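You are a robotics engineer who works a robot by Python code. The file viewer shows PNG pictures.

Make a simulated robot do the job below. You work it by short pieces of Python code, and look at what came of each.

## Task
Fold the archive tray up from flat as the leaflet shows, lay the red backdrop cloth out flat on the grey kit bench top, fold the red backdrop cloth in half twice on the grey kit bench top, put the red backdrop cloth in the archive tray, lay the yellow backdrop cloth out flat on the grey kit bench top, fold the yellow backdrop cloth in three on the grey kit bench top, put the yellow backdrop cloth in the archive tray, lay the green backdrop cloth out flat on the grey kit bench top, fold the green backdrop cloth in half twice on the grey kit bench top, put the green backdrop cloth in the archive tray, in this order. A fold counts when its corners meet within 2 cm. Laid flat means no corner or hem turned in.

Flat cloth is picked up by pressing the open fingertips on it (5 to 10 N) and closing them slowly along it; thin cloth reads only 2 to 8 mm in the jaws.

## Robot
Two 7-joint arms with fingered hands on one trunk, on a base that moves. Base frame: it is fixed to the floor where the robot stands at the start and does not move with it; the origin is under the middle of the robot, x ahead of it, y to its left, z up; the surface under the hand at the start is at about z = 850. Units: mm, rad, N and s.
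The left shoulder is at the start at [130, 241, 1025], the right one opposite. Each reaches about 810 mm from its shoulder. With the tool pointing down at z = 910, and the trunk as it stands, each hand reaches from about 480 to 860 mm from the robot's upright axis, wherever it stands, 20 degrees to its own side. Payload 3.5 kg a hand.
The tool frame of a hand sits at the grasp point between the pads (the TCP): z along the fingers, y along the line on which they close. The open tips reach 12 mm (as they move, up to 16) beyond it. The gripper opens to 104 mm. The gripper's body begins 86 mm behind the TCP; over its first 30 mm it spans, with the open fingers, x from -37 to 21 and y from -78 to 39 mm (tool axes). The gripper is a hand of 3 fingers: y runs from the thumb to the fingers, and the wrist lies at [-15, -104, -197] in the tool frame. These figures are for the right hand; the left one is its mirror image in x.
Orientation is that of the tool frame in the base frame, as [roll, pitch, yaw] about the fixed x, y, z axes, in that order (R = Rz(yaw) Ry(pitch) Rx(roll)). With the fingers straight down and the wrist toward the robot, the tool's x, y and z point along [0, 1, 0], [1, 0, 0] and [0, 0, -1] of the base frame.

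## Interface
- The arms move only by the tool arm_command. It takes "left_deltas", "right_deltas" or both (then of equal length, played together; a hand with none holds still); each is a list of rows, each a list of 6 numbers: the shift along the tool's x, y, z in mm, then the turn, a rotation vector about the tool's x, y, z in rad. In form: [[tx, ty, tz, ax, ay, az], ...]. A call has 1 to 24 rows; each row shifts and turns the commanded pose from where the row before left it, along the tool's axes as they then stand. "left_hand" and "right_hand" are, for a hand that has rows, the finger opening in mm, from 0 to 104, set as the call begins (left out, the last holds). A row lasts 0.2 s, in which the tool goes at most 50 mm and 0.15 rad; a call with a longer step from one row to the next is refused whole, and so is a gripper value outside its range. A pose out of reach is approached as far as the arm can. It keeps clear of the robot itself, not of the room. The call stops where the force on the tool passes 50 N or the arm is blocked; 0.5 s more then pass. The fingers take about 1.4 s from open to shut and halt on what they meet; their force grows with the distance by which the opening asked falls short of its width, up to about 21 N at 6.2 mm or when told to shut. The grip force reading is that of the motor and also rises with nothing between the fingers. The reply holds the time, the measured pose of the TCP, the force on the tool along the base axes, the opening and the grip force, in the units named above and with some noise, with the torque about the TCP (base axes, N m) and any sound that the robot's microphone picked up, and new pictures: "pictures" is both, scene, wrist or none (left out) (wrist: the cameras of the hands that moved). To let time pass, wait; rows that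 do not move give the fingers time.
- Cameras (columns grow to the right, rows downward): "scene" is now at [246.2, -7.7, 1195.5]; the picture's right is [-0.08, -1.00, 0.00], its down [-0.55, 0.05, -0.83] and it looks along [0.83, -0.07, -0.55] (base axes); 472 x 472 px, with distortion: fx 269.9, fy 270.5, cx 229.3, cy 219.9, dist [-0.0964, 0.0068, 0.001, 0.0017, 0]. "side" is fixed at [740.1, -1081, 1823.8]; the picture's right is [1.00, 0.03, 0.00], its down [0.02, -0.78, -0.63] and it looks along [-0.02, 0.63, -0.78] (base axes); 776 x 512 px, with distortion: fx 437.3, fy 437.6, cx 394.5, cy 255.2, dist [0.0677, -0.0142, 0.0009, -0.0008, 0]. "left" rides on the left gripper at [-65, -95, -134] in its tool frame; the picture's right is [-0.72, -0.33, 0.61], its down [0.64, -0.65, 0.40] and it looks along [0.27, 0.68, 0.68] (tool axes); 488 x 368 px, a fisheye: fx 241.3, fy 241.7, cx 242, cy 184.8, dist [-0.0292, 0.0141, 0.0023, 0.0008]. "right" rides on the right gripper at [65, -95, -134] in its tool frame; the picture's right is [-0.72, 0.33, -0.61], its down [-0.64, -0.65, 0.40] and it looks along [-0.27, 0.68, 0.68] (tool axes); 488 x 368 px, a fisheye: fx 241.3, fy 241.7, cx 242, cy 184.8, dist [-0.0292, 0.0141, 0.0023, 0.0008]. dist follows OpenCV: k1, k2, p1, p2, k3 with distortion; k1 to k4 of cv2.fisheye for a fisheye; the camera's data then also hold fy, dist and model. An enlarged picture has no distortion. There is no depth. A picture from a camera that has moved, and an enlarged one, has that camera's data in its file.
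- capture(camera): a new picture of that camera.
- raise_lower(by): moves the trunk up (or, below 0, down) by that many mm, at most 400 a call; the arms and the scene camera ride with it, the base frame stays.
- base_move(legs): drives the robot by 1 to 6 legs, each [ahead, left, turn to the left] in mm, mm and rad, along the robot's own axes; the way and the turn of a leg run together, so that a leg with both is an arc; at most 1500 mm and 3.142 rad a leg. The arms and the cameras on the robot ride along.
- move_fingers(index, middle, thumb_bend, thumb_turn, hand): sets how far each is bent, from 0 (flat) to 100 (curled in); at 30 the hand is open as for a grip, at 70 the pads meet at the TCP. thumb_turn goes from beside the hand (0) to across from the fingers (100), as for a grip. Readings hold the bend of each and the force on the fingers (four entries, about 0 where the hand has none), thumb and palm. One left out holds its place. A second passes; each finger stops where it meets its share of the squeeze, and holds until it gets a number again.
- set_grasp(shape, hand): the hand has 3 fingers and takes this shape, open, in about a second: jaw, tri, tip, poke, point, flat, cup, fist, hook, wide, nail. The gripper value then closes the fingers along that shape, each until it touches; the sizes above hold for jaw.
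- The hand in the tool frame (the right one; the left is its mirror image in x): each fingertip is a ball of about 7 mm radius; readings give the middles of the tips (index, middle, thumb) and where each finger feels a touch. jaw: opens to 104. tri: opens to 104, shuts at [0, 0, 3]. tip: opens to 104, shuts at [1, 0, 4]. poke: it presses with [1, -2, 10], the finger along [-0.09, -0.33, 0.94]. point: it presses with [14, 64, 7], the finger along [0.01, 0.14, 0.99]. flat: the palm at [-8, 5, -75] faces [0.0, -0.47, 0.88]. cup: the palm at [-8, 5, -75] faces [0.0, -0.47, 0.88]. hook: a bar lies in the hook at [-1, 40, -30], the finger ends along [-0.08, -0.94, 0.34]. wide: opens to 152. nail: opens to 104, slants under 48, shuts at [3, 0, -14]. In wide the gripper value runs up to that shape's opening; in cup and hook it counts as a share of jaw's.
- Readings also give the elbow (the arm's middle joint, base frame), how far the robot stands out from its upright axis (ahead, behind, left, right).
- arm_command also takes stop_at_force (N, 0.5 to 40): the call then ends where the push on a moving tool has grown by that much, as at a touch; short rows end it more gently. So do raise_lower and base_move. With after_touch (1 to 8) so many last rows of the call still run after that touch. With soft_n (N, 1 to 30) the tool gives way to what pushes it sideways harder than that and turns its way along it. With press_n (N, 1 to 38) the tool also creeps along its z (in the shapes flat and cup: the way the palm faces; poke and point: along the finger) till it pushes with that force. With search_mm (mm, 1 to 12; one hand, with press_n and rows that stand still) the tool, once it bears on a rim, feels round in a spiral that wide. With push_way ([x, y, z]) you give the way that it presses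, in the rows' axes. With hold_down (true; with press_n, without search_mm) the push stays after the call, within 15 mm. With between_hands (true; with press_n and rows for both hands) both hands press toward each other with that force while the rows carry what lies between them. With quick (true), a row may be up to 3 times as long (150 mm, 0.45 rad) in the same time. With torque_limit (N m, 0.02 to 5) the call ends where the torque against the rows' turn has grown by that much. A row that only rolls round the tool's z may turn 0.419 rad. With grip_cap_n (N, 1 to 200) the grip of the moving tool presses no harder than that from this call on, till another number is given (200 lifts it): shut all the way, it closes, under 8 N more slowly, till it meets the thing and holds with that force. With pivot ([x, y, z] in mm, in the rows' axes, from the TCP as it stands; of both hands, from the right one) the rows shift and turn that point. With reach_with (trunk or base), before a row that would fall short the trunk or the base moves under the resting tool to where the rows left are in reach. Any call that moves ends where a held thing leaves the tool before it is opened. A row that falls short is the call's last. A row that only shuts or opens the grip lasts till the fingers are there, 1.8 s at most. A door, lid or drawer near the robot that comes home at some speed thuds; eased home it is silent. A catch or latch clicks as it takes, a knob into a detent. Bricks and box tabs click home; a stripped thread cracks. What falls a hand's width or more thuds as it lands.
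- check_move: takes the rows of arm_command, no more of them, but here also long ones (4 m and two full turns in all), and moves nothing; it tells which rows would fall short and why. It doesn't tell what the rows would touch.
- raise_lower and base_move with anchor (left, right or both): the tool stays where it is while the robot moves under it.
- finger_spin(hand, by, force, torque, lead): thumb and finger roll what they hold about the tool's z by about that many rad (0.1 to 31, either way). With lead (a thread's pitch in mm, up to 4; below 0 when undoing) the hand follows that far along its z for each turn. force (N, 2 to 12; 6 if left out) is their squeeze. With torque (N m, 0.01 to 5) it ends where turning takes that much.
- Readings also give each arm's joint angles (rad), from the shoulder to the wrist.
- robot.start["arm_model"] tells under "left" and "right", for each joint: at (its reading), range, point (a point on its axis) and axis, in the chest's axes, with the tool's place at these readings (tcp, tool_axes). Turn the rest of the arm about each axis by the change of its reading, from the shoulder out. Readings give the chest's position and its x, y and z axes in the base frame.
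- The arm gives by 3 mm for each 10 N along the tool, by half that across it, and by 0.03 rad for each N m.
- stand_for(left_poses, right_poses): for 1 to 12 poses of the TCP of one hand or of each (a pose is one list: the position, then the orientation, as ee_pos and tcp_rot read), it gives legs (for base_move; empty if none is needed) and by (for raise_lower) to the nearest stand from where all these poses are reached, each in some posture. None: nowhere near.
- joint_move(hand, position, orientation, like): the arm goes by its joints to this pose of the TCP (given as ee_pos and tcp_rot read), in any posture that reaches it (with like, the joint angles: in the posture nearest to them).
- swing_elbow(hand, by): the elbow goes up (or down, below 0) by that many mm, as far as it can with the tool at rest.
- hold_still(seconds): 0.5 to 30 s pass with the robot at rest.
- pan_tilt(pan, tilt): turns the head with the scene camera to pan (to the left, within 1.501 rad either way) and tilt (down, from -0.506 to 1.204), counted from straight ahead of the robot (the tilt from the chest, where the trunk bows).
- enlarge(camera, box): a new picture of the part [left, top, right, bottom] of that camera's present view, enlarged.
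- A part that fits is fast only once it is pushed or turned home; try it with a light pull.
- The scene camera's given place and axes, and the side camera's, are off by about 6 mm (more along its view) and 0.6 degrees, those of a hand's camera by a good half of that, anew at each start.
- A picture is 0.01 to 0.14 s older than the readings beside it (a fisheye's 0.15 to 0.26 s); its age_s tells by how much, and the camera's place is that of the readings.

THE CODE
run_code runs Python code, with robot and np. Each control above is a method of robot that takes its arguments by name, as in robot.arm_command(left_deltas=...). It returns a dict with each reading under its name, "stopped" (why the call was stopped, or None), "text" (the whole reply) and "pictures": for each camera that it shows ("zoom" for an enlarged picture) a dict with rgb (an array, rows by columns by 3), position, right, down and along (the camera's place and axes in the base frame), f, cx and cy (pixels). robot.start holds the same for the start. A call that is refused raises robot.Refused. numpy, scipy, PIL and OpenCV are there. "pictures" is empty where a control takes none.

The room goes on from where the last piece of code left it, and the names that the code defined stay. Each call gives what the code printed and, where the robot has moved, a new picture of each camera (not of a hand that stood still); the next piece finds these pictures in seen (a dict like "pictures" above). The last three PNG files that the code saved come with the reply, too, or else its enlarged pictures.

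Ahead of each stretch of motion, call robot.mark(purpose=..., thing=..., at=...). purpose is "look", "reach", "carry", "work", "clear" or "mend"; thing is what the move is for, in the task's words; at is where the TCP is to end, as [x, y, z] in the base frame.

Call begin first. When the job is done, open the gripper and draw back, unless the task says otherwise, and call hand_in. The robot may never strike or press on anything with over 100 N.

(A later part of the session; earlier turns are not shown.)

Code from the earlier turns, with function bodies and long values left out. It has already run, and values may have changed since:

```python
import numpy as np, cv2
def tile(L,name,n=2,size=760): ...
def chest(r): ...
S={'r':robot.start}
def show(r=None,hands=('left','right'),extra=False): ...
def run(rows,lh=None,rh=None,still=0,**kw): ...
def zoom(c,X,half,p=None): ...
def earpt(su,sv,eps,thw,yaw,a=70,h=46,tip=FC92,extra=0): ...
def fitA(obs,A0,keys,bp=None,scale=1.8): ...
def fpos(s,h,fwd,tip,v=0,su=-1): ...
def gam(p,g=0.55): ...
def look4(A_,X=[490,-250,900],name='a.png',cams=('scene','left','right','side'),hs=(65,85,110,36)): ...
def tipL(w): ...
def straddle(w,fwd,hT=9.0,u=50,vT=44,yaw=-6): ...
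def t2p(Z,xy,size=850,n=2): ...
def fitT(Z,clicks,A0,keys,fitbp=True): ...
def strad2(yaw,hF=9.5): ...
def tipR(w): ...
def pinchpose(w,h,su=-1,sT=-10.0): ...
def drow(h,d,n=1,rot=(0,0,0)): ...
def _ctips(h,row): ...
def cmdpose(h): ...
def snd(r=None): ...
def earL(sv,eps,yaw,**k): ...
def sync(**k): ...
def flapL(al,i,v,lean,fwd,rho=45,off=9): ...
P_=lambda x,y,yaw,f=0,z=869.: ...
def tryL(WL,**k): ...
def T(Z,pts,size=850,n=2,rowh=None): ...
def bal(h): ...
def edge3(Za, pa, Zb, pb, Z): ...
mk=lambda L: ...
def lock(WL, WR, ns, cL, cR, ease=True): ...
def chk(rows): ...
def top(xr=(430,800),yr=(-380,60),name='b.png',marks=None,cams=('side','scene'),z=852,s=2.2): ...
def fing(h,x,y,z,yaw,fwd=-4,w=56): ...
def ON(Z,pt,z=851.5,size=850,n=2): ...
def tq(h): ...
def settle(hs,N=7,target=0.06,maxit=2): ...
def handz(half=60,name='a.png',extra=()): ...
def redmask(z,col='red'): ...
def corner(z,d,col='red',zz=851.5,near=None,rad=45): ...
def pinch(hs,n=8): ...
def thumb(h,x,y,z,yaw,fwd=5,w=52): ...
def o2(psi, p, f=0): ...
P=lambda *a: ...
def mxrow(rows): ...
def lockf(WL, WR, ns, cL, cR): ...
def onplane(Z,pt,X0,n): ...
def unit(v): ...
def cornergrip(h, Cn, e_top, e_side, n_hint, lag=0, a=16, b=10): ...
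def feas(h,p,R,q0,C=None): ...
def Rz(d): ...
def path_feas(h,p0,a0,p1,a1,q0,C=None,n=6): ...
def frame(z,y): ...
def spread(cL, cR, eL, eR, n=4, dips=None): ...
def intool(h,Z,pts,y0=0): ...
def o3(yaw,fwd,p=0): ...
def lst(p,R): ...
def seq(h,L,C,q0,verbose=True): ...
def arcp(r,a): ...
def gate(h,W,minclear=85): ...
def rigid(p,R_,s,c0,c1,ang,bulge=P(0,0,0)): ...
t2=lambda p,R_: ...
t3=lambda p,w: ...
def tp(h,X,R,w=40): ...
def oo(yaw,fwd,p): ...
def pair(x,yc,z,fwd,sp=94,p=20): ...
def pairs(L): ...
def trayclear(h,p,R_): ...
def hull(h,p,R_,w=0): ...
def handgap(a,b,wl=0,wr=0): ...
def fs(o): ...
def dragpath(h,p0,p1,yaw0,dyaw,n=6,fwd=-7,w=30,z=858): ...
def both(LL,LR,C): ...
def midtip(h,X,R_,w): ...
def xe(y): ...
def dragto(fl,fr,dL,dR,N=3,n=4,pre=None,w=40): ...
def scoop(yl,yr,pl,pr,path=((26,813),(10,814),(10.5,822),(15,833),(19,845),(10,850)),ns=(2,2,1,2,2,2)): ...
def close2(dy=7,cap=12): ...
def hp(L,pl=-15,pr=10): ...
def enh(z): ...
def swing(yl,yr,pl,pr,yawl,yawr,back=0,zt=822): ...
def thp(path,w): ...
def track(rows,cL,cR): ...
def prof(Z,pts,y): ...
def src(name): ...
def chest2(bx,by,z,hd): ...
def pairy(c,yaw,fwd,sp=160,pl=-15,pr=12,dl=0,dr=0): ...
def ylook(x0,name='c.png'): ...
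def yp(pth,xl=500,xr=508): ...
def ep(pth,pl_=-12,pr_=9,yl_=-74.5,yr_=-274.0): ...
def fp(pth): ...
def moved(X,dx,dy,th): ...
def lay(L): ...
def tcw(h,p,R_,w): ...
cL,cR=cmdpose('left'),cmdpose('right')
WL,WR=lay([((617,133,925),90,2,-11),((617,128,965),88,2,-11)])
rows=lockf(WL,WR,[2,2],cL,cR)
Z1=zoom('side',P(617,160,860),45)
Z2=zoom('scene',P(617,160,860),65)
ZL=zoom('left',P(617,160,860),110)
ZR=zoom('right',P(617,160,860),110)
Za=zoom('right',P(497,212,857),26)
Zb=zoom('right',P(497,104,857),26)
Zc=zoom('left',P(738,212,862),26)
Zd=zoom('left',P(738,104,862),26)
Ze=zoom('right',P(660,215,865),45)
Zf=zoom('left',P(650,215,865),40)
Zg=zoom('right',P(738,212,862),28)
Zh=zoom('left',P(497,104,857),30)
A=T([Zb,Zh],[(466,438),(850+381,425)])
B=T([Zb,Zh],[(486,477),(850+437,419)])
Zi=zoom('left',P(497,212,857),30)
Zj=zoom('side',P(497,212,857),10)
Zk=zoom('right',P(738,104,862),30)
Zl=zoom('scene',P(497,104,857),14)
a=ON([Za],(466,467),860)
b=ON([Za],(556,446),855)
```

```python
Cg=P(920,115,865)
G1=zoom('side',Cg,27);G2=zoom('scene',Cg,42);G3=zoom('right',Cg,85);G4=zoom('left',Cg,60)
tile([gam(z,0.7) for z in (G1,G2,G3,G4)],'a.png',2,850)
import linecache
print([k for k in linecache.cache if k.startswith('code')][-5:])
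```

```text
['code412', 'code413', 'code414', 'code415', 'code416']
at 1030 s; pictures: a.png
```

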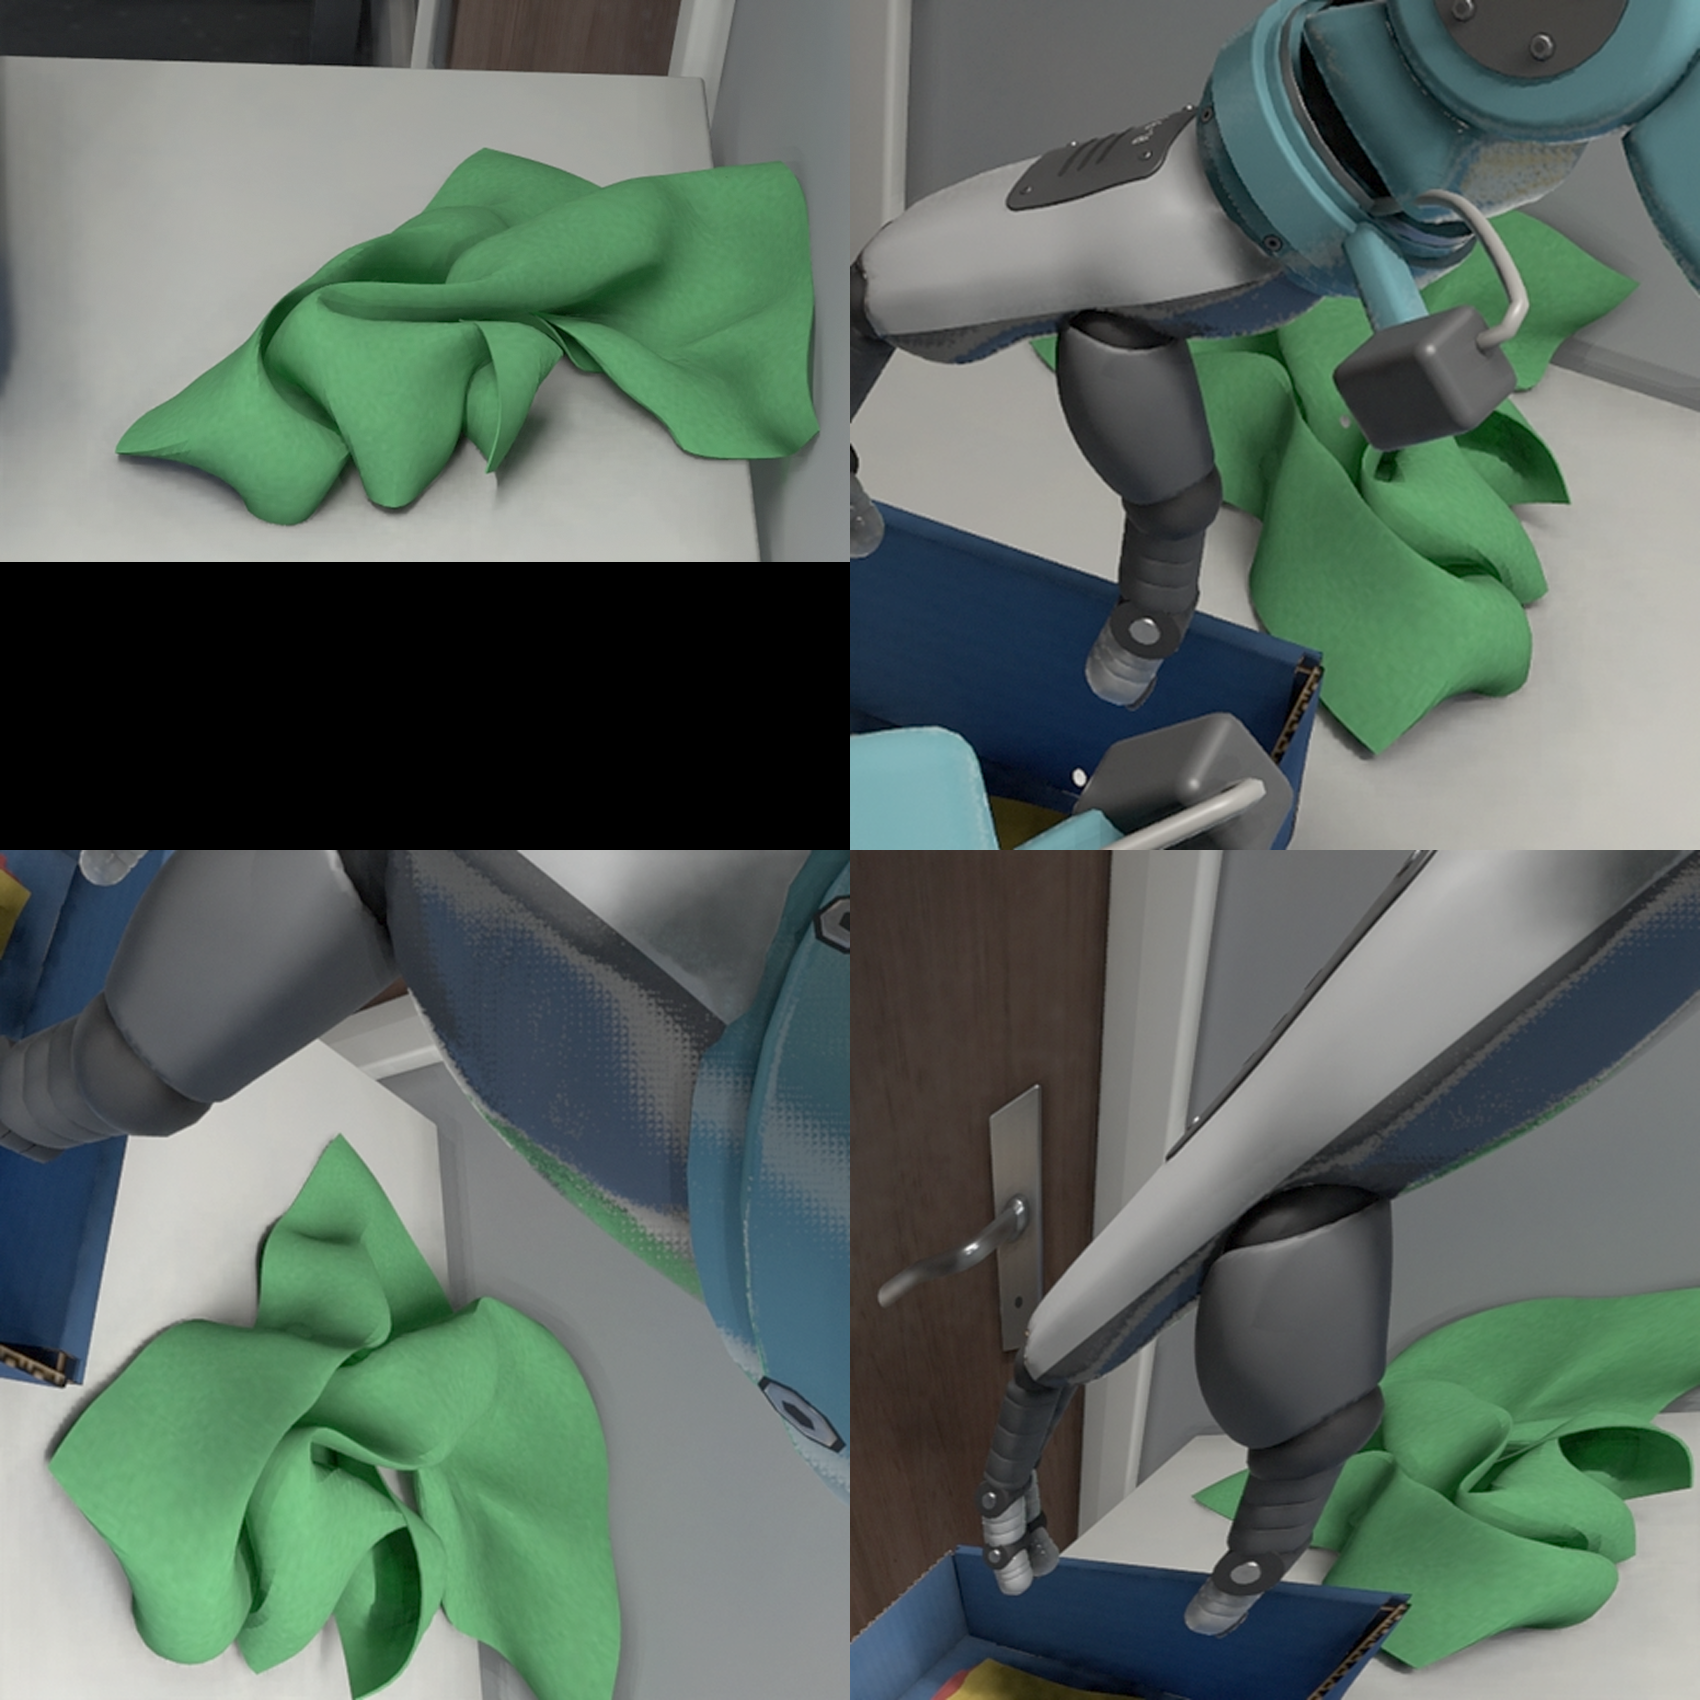

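```python
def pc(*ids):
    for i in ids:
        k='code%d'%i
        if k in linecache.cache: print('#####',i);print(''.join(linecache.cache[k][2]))
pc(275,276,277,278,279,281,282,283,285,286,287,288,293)
```

```text
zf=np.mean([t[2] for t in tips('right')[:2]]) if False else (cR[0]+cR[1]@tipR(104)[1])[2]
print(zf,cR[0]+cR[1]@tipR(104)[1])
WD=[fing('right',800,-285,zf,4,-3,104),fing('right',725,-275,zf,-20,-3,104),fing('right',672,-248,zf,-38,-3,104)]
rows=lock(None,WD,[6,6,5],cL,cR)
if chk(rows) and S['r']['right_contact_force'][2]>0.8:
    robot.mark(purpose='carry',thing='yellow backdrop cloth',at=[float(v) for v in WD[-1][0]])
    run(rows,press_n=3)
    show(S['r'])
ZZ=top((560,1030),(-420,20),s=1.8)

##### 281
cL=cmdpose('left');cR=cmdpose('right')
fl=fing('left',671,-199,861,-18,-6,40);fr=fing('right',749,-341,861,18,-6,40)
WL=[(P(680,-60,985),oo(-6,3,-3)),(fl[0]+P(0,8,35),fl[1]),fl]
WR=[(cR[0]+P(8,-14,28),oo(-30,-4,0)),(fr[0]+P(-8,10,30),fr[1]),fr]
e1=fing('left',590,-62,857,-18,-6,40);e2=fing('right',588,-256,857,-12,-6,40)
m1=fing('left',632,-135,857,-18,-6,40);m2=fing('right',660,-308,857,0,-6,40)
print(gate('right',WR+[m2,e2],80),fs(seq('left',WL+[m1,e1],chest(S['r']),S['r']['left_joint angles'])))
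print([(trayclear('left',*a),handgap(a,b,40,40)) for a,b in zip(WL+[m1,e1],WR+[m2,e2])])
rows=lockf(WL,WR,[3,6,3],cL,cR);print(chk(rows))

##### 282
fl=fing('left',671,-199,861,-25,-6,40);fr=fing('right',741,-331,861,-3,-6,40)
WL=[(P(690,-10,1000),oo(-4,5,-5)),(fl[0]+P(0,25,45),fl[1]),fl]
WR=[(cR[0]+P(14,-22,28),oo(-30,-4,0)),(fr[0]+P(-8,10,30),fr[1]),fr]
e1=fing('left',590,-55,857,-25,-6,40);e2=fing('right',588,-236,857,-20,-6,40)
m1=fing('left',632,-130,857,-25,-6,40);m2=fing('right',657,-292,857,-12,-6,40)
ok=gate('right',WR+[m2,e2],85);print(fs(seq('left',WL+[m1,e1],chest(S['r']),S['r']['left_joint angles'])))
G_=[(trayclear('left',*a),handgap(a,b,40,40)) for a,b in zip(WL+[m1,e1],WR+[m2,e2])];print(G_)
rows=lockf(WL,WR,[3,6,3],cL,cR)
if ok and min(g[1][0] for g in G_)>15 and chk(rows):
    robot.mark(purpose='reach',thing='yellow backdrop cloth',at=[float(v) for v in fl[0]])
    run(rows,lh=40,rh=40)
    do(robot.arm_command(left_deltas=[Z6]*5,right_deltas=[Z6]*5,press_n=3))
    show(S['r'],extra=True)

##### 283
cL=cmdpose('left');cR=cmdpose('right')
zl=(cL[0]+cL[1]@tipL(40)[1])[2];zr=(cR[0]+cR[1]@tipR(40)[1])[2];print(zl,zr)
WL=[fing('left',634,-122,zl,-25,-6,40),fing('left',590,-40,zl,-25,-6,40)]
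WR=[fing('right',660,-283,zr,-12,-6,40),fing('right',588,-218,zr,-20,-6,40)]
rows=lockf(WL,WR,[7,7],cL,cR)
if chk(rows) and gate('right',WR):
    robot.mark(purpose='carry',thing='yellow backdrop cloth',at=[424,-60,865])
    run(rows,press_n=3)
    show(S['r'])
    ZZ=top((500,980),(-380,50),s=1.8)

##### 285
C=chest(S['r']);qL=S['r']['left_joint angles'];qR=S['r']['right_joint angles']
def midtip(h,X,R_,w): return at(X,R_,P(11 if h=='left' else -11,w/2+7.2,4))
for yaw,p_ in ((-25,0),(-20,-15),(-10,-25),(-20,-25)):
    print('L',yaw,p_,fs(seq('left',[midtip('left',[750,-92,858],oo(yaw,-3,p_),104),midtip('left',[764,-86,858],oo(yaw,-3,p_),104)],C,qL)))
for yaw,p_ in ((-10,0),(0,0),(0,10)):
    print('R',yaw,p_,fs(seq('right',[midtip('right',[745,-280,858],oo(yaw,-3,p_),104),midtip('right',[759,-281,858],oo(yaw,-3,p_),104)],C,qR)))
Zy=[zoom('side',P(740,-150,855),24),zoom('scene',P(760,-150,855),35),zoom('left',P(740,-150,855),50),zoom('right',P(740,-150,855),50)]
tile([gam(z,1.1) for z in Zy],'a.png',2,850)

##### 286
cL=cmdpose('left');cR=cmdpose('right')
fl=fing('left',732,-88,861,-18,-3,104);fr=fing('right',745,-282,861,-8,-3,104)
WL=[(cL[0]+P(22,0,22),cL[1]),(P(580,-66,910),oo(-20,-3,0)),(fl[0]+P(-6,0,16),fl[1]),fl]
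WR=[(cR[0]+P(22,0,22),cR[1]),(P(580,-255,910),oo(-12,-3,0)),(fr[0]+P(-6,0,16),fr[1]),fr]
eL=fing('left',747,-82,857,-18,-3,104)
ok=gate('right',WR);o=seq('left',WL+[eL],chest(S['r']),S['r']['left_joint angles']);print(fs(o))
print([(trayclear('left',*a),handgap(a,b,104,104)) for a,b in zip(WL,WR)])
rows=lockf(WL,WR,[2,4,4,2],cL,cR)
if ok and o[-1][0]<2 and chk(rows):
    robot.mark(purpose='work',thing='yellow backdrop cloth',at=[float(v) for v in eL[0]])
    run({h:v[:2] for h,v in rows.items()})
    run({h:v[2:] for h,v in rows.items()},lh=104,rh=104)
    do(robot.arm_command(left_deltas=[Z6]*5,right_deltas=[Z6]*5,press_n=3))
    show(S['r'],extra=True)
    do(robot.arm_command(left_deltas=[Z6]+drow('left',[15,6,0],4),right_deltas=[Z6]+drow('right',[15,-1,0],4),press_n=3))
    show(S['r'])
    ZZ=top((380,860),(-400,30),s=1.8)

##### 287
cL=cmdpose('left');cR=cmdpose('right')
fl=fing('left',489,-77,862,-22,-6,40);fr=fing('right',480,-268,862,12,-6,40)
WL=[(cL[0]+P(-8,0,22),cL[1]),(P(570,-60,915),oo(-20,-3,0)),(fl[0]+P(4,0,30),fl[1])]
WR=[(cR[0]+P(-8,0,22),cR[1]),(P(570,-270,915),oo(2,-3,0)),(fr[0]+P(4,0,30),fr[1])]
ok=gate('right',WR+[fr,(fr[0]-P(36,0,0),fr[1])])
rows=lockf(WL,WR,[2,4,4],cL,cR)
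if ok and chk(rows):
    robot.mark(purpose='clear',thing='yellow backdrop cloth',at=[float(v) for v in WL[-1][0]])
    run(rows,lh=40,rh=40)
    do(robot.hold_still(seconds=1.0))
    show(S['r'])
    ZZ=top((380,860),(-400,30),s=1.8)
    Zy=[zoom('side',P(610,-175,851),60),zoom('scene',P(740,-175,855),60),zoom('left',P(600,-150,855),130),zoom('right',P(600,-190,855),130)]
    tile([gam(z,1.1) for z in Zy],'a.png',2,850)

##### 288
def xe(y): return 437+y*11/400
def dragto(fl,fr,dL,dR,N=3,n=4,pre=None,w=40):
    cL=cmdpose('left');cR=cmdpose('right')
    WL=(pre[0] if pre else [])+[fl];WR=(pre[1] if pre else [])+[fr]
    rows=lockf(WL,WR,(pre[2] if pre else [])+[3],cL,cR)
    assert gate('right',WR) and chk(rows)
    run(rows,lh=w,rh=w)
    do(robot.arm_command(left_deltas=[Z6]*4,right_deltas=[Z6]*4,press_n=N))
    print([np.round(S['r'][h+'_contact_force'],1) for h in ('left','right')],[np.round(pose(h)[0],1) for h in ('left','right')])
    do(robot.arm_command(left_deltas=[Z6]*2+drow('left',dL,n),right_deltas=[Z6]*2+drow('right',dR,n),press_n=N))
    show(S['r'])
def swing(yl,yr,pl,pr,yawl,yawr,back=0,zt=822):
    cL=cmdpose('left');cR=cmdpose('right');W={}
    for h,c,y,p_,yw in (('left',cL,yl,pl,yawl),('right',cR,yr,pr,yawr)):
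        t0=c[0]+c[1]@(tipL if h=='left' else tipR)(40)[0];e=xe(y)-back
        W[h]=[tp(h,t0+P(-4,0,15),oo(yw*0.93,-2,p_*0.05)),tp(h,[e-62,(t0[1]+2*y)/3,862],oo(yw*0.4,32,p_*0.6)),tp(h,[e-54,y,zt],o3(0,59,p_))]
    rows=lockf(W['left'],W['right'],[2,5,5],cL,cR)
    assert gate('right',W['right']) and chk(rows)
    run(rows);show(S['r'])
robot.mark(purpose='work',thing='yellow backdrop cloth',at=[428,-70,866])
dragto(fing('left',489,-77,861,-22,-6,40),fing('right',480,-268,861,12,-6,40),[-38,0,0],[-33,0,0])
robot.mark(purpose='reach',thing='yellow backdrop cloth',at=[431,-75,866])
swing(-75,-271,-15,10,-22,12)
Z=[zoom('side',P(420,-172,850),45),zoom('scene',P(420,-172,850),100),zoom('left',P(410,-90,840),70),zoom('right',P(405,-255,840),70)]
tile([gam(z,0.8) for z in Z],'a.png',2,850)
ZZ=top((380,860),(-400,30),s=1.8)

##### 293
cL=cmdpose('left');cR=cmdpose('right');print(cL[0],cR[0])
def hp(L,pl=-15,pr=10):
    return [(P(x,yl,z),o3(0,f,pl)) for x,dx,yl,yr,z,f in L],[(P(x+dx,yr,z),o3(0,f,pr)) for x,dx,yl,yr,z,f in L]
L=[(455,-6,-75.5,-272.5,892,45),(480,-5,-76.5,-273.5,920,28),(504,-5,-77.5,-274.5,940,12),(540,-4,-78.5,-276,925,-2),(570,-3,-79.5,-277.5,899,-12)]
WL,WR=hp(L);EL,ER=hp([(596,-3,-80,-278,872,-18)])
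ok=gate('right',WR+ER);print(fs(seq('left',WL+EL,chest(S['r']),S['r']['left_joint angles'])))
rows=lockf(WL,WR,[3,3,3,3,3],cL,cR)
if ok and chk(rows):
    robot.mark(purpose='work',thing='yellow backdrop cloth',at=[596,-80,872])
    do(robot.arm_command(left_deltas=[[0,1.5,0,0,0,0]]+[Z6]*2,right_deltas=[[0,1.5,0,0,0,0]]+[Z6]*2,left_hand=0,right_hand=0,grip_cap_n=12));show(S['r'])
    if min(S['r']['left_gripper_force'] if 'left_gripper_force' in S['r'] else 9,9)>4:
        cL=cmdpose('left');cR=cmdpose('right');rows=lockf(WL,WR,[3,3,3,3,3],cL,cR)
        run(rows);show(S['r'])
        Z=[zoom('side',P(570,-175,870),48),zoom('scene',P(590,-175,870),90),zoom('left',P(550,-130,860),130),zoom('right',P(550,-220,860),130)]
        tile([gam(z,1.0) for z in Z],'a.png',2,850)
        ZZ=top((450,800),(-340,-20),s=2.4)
at 1030 s; pictures: none, as the robot has not moved
```

```python
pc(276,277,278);src('fing');src('tp');src('thp');src('thumb');src('at');src('tipR');src('seq');src('chest2');src('o3');src('oo');src('ep')
```

```text
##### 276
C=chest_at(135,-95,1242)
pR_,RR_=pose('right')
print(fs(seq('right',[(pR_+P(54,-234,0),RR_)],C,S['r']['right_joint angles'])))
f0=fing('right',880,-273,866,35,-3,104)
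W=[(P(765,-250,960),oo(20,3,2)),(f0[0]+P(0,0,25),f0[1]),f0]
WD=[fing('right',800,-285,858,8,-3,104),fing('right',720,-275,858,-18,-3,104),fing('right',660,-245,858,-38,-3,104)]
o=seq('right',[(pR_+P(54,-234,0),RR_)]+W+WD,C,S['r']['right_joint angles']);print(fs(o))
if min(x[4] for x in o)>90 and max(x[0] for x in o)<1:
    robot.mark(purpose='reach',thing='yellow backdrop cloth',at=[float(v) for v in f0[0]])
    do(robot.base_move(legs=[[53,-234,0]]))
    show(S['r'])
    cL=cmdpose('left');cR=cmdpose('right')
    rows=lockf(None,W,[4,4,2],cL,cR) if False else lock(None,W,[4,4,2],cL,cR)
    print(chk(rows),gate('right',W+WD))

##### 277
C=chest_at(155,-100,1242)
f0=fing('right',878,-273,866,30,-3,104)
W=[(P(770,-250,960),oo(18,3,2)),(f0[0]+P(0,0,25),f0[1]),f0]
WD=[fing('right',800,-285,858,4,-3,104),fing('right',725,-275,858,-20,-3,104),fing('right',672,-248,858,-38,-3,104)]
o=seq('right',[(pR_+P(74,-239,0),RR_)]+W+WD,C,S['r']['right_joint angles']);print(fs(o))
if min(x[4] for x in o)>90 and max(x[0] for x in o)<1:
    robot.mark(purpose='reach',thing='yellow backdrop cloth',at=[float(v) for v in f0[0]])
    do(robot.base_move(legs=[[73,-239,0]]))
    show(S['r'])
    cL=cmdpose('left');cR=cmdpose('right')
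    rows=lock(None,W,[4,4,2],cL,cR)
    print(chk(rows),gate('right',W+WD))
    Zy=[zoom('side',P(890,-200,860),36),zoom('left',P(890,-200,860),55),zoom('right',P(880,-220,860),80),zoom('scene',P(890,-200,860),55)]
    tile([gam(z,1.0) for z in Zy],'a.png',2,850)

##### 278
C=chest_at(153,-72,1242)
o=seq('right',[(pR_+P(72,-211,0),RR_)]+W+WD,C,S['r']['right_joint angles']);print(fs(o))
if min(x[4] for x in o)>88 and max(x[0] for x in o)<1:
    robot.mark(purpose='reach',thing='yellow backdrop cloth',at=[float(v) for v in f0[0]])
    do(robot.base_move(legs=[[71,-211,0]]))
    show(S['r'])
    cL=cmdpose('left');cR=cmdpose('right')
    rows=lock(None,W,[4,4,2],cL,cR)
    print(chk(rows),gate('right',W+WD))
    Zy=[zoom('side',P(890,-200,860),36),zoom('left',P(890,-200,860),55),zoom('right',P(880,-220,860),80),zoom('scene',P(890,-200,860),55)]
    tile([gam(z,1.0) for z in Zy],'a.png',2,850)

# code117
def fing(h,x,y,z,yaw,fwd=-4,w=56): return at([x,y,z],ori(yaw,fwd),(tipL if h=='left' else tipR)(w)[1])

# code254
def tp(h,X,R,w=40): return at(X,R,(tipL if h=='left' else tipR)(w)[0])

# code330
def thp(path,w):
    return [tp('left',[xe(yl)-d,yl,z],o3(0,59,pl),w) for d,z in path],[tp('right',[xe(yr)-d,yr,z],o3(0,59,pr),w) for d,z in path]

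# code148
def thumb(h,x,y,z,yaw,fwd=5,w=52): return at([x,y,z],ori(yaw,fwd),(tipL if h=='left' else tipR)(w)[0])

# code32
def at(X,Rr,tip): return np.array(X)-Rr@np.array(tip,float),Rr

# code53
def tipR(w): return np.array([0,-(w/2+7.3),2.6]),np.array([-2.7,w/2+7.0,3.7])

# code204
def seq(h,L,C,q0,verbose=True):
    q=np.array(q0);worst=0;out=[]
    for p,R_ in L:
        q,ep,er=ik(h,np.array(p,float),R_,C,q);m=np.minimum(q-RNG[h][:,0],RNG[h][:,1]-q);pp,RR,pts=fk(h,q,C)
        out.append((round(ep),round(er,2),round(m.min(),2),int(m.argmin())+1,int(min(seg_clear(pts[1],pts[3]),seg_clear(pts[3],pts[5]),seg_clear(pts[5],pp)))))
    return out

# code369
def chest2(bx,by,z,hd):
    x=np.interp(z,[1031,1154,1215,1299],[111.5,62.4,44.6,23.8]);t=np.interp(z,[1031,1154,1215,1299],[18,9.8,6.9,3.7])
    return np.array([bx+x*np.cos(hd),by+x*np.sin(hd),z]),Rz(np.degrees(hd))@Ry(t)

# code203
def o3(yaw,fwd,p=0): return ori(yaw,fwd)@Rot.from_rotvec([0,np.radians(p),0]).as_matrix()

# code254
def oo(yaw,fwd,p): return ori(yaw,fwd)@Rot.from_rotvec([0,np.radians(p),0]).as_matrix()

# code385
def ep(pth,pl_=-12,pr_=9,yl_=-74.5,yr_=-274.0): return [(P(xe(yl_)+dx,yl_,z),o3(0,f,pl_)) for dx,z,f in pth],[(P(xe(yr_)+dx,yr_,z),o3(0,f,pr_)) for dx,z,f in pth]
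at 1030 s; pictures: none, as the robot has not moved
```

```python
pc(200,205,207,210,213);src('scoop');src('close2');src('rigid');src('swing')
```

```text
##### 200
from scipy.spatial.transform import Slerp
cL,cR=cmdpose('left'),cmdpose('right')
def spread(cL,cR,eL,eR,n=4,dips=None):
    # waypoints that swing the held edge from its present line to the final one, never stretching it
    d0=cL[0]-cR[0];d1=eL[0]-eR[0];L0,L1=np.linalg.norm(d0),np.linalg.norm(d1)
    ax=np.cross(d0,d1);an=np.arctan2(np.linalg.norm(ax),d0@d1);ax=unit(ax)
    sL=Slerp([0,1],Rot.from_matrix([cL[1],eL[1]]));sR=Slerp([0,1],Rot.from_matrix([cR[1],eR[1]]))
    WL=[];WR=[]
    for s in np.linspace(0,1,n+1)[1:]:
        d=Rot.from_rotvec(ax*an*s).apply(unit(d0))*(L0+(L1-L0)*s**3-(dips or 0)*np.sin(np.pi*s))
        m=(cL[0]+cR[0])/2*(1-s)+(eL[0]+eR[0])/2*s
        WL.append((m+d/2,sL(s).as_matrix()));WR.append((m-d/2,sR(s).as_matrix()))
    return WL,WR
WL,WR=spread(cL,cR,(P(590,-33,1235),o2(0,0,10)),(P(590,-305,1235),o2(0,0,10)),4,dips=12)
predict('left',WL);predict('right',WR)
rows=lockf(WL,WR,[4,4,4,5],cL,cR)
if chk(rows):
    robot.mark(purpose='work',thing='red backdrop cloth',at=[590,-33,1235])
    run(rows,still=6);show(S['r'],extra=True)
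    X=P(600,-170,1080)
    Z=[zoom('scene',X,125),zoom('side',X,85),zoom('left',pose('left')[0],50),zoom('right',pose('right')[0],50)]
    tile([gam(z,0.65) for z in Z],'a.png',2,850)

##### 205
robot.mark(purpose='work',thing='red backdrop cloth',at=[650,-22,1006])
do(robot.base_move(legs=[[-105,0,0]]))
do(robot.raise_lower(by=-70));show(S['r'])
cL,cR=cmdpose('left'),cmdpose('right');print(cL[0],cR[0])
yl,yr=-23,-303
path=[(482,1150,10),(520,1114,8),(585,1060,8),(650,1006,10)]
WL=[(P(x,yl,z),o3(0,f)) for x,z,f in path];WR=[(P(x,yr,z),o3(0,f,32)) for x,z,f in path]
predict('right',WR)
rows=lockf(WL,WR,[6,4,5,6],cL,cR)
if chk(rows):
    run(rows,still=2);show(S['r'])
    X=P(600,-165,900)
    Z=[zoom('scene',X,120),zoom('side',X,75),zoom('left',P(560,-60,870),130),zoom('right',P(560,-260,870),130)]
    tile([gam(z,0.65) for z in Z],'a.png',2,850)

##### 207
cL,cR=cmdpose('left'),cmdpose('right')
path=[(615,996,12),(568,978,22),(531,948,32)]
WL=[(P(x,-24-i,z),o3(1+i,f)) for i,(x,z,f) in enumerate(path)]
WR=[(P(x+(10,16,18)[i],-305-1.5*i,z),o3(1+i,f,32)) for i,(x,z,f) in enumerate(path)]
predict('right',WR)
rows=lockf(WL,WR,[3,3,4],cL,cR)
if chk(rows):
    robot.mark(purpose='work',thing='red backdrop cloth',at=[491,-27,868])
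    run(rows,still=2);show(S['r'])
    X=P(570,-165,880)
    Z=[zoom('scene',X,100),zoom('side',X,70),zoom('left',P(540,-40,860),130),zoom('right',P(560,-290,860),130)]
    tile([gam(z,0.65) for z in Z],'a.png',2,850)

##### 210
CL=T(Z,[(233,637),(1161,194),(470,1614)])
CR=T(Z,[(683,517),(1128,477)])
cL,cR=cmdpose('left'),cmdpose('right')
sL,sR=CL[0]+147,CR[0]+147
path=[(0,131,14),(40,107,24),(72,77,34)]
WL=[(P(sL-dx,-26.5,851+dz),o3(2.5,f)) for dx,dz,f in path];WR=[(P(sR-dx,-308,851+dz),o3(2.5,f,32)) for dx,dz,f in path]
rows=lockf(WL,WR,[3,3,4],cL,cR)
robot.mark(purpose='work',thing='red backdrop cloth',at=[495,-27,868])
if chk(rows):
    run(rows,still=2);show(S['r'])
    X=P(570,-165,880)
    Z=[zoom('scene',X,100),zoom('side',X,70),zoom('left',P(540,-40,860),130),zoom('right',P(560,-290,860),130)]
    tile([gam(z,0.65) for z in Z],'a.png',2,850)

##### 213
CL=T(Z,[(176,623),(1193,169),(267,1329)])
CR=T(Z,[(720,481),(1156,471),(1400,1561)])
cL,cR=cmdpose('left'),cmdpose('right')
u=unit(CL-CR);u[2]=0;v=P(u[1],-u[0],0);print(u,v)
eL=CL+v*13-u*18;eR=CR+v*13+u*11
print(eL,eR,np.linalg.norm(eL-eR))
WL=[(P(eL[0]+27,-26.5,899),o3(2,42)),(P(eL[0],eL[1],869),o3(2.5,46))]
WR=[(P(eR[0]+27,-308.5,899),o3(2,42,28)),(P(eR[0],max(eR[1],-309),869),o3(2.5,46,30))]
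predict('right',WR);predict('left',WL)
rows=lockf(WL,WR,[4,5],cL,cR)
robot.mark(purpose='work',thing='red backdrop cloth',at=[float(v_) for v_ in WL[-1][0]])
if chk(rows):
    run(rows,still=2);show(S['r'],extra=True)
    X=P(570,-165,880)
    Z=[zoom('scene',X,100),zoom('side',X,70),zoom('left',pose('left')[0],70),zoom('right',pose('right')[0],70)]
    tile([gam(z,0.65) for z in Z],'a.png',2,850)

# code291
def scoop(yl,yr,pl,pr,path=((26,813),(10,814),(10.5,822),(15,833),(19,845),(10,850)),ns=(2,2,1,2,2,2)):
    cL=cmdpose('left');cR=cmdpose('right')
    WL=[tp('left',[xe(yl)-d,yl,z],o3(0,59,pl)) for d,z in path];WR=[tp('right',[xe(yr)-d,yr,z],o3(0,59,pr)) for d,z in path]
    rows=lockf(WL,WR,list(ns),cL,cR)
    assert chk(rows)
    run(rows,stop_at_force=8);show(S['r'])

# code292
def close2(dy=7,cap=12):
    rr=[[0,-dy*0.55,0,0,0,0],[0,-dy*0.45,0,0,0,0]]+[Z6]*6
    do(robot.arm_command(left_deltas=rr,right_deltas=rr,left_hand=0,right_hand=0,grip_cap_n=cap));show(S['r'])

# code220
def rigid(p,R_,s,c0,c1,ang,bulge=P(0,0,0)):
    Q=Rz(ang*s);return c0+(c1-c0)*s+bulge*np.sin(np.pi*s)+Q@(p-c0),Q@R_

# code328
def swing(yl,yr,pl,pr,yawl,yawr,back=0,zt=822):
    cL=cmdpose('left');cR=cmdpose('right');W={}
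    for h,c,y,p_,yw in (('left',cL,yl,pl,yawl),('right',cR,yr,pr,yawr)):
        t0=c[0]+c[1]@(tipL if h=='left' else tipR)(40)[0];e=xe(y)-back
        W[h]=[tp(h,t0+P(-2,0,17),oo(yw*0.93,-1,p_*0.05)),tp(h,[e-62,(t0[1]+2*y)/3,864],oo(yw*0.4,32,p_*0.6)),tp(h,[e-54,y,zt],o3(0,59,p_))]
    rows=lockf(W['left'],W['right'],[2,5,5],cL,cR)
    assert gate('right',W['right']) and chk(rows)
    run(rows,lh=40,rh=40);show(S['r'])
at 1030 s; pictures: none, as the robot has not moved
```

```python
ZG=[G1,G2,G3,G4]
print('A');gA=T(ZG,[(117,453),(1376,755),(50,1465),(1414,1667)])
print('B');gB=T(ZG,[(486,148),(340,1134),(1192,1499)])
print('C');gC=T(ZG,[(491,472),(1569,502),(358,1697),(1692,1488)])
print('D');gD=T(ZG,[(818,432),(1638,285)])
X=P(850,55,860)
Z=[zoom('side',X,14),zoom('scene',X,22),zoom('right',X,45),zoom('left',X,28)]
tile([gam(z,0.7) for z in Z],'a.png',2,850)
src('fs');src('ori');src('lock');src('drow');src('seg_clear')
```

```text
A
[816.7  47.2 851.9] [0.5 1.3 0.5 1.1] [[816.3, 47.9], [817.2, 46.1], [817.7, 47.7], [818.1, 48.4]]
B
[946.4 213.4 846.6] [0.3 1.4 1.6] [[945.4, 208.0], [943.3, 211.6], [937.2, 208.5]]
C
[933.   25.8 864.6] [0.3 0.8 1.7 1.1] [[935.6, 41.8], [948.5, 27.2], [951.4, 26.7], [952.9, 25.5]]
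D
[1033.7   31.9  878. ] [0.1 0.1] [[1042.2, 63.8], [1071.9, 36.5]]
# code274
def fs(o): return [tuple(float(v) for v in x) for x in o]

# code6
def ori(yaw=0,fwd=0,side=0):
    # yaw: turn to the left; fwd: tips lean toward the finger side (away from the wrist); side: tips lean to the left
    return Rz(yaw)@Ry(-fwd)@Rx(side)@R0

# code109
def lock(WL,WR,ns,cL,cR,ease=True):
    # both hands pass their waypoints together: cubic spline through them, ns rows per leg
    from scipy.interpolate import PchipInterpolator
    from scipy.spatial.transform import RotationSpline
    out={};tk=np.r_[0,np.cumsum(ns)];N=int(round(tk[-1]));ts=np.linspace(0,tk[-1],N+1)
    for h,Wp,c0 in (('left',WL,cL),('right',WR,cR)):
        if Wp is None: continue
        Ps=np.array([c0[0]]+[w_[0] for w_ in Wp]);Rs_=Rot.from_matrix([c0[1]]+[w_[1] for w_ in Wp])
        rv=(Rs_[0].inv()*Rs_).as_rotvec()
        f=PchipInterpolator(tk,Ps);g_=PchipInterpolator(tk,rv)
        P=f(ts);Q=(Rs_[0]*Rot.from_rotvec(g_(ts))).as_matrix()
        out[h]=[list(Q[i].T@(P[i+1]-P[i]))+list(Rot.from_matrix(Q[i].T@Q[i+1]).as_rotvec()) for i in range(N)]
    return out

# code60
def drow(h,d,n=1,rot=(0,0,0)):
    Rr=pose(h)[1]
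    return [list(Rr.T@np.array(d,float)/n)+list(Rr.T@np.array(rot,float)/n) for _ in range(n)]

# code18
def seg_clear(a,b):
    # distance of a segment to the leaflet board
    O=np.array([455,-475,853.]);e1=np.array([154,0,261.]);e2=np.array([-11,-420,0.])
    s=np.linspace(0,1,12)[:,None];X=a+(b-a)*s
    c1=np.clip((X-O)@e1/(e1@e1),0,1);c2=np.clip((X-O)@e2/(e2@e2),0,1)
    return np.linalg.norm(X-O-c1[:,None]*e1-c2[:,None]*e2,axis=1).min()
at 1030 s; pictures: a.png
```

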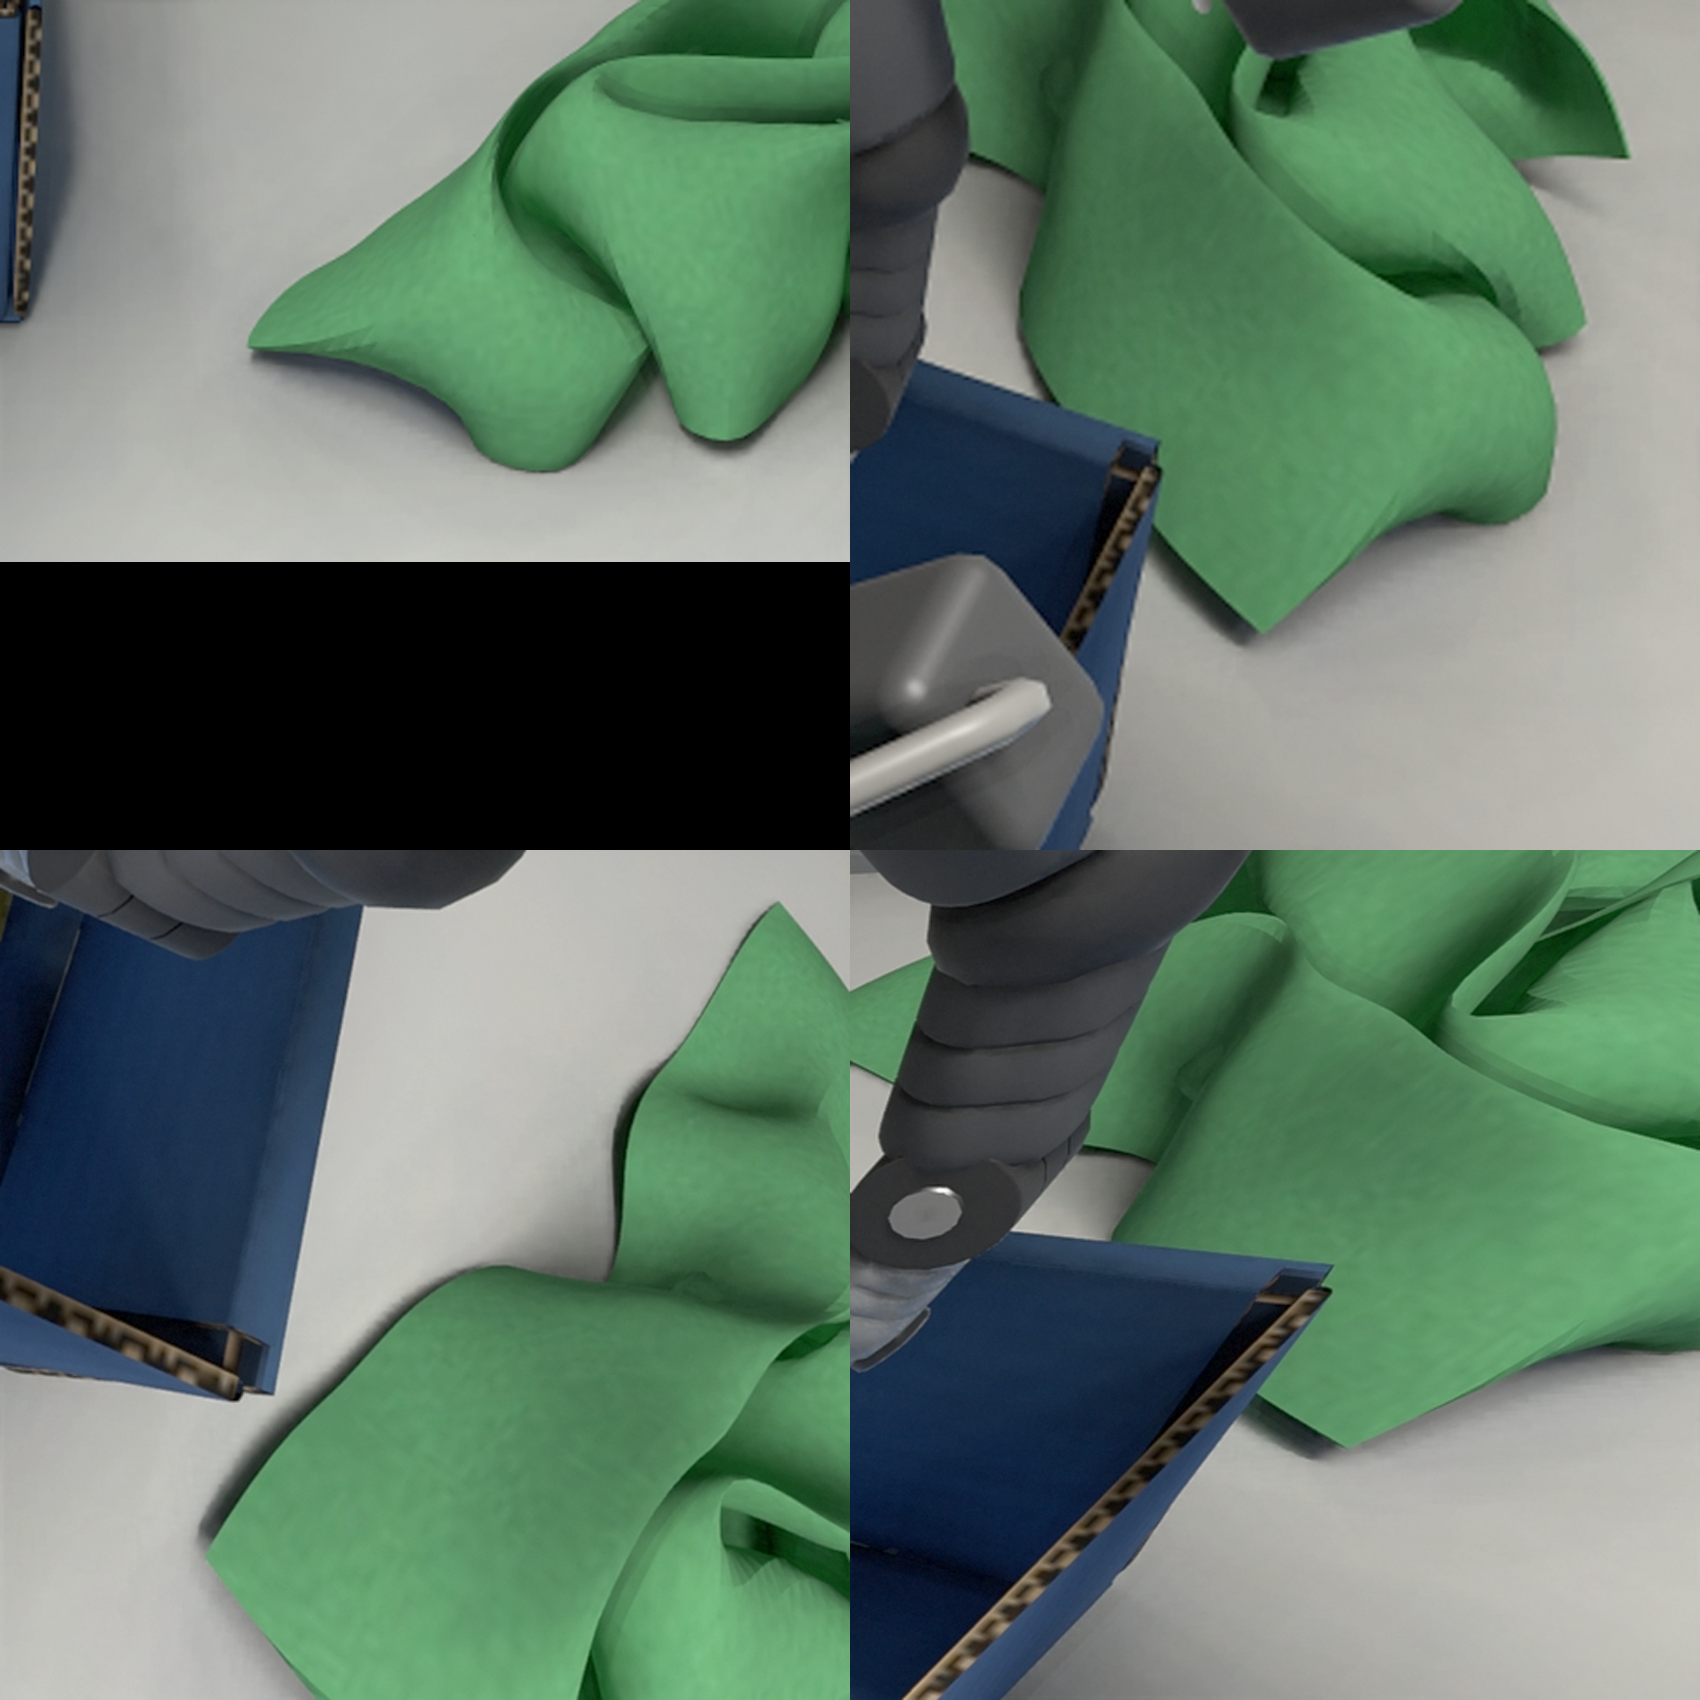

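```python
cL,cR=cmdpose('left'),cmdpose('right')
C=chest(S['r']);qR=S['r']['right_joint angles'];qL=S['r']['left_joint angles'];print(C[0],qR,S['r']['right_elbow'])
f0=fing('right',838,54,860,65,-4,48)
W=[(P(760,85,985),o3(80,0,4)),(f0[0]+P(0,0,60),f0[1]),f0]
WD=[fing('right',832,-70,858,62,-4,48),fing('right',790,-180,858,50,-4,48),fing('right',730,-250,858,40,-4,48),fing('right',680,-290,858,35,-4,48)]
print(fs(seq('right',W+WD,C,qR)))
print([tcw('right',*w,48) for w in W+WD])
```

```text
[ 174.7 -124.4 1243.5] [1.004, 0.49, -0.62, 1.295, 1.154, -1.281, -0.361] [606.5, -223.0, 1089.2]
[(0.0, 0.0, 0.69, 6.0, 224.0), (0.0, 0.0, 0.81, 6.0, 201.0), (0.0, 0.0, 0.95, 6.0, 208.0), (0.0, 0.0, 1.0, 6.0, 91.0), (0.0, 0.0, 0.72, 4.0, 58.0), (0.0, 0.0, 0.43, 4.0, 76.0), (0.0, 0.0, 0.27, 4.0, 73.0)]
[(46.3, 2, 1), (49.1, 1, 1), (49.1, 1, 1), (99.9, 9, 2), (194.4, 9, 2), (264.4, 9, 2), (305.1, 9, 2)]
at 1030 s; pictures: scene, side
```

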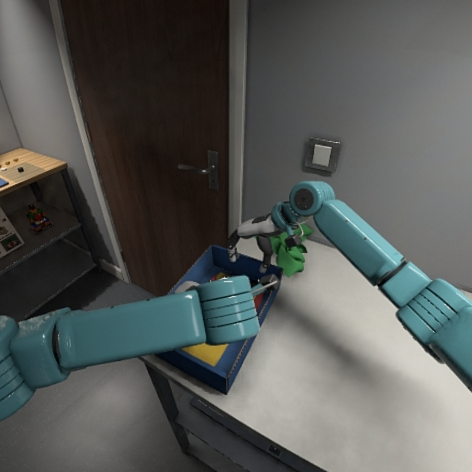

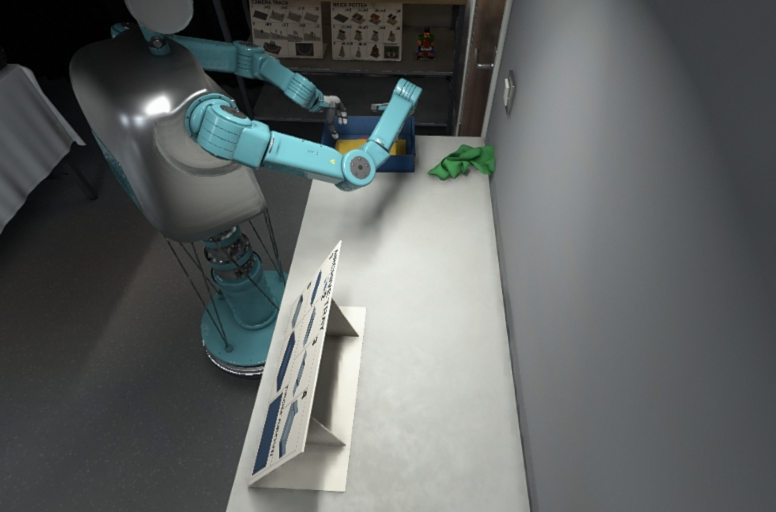

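```python
for ys in ((45,25,5,-5,-10),(40,15,-10,-20,-25),(35,20,10,0,0)):
    pts=[(837,53),(832,-70),(790,-180),(730,-250),(670,-295)]
    WD=[midtip('right',[x,y,858],o3(yw,-4,6),48) for (x,y),yw in zip(pts,ys)]
    W=[(P(760,85,985),o3(70,0,6)),(WD[0][0]+P(0,0,60),WD[0][1])]
    print(ys,fs(seq('right',W+WD,C,qR)),[tcw('right',*w,48)[0] for w in W+WD[:2]])
R_=o3(40,-4,6);print([np.round(R_@P(*t),1) for t in ((6,31,3),(-11,31,4),(0,-31.3,2.6))])
src('hull')
```

```text
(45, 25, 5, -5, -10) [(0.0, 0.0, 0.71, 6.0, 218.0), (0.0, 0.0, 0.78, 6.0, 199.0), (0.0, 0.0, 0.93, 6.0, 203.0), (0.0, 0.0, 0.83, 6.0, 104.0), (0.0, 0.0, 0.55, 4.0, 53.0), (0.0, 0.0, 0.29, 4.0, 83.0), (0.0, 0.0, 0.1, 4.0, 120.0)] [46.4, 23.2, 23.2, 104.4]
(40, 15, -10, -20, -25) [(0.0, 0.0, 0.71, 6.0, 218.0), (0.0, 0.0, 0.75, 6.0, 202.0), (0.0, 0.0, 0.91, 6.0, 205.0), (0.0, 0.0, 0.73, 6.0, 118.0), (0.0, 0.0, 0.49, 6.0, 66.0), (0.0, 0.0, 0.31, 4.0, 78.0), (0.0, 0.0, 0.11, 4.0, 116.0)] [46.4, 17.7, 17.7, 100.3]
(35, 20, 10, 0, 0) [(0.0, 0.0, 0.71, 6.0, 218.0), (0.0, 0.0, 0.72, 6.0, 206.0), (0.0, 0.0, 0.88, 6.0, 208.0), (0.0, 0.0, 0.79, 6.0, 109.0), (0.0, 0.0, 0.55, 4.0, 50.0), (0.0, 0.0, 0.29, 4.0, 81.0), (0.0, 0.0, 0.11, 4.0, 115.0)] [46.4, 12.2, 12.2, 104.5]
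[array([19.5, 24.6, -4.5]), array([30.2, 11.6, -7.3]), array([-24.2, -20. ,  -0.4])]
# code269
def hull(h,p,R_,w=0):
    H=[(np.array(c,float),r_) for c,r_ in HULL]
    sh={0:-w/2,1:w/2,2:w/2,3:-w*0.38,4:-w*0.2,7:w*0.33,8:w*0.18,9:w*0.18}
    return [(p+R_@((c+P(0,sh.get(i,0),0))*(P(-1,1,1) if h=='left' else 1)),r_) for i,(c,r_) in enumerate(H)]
at 1030 s; pictures: none, as the robot has not moved
```

```python
b0=np.array(S['r']['robot x, y, heading'],float)
def ride(c,b0,b1):
    Q=Rz(np.degrees(b1[2]-b0[2]));return P(b1[0],b1[1],0)+Q@(c[0]-P(b0[0],b0[1],0)),Q@c[1]
for b1 in ((160,-20,0.2),(160,10,0.15),(160,40,0.1)):
    C1=chest2(b1[0],b1[1],1243,b1[2]);r0=ride(cR,b0,b1)
    pts=[(837,53),(832,-70),(790,-180),(730,-250),(670,-295)]
    WD=[midtip('right',[x,y,858],o3(yw,-4,6),48) for (x,y),yw in zip(pts,(52,45,35,25,15))]
    W=[r0,(WD[0][0]+P(0,0,60),WD[0][1])]
    print(b1,np.round(r0[0]),fs(seq('right',W+WD,C1,qR)),[tcw('right',*w,48)[0] for w in W+WD[:2]])
    print('   L',np.round(ride(cL,b0,b1)[0]),fs(seq('left',[ride(cL,b0,b1),midtip('left',[780,-30,858],o3(-25,-4,-6),60),midtip('left',[820,-30,858],o3(-25,-4,-6),96),midtip('left',[850,-30,858],o3(-25,-4,-6),96)],C1,qL)))
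```

```text
(160, -20, 0.2) [781. -78. 965.] [(0.0, 0.0, 0.73, 6.0, 165.0), (0.0, 0.0, 0.5, 2.0, 283.0), (0.0, 0.0, 0.42, 2.0, 307.0), (0.0, 0.0, 0.79, 2.0, 192.0), (0.0, 0.0, 0.89, 6.0, 124.0), (0.0, 0.0, 0.75, 4.0, 103.0), (0.0, 0.0, 0.5, 4.0, 113.0)] [94.0, 30.7, 30.7, 101.6]
   L [627.  23. 965.] [(0.0, 0.0, 0.08, 6.0, 469.0), (0.0, 0.0, 0.21, 2.0, 509.0), (1.0, 0.0, 0.03, 2.0, 524.0), (17.0, 0.07, 0.03, 2.0, 532.0)]
(160, 10, 0.15) [777. -79. 965.] [(0.0, 0.0, 0.73, 6.0, 182.0), (0.0, 0.0, 0.49, 2.0, 300.0), (0.0, 0.0, 0.36, 4.0, 329.0), (0.0, 0.0, 0.76, 2.0, 215.0), (0.0, 0.0, 0.89, 6.0, 144.0), (0.0, 0.0, 0.83, 4.0, 116.0), (0.0, 0.0, 0.58, 4.0, 118.0)] [95.0, 30.7, 30.7, 101.6]
   L [628.  30. 965.] [(0.0, 0.0, 0.08, 6.0, 481.0), (0.0, 0.0, 0.21, 2.0, 509.0), (0.0, 0.0, 0.05, 2.0, 524.0), (16.0, 0.06, 0.03, 2.0, 534.0)]
(160, 40, 0.1) [772. -79. 965.] [(0.0, 0.0, 0.73, 6.0, 201.0), (0.0, 0.0, 0.47, 2.0, 320.0), (1.0, 0.0, 0.19, 4.0, 361.0), (0.0, 0.0, 0.73, 2.0, 241.0), (0.0, 0.0, 0.87, 6.0, 164.0), (0.0, 0.0, 0.92, 4.0, 127.0), (0.0, 0.0, 0.66, 4.0, 122.0)] [95.8, 30.7, 30.7, 101.6]
   L [629.  37. 965.] [(0.0, 0.0, 0.08, 6.0, 493.0), (0.0, 0.0, 0.2, 2.0, 509.0), (0.0, 0.0, 0.04, 2.0, 524.0), (15.0, 0.06, 0.03, 2.0, 535.0)]
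at 1030 s; pictures: none, as the robot has not moved
```

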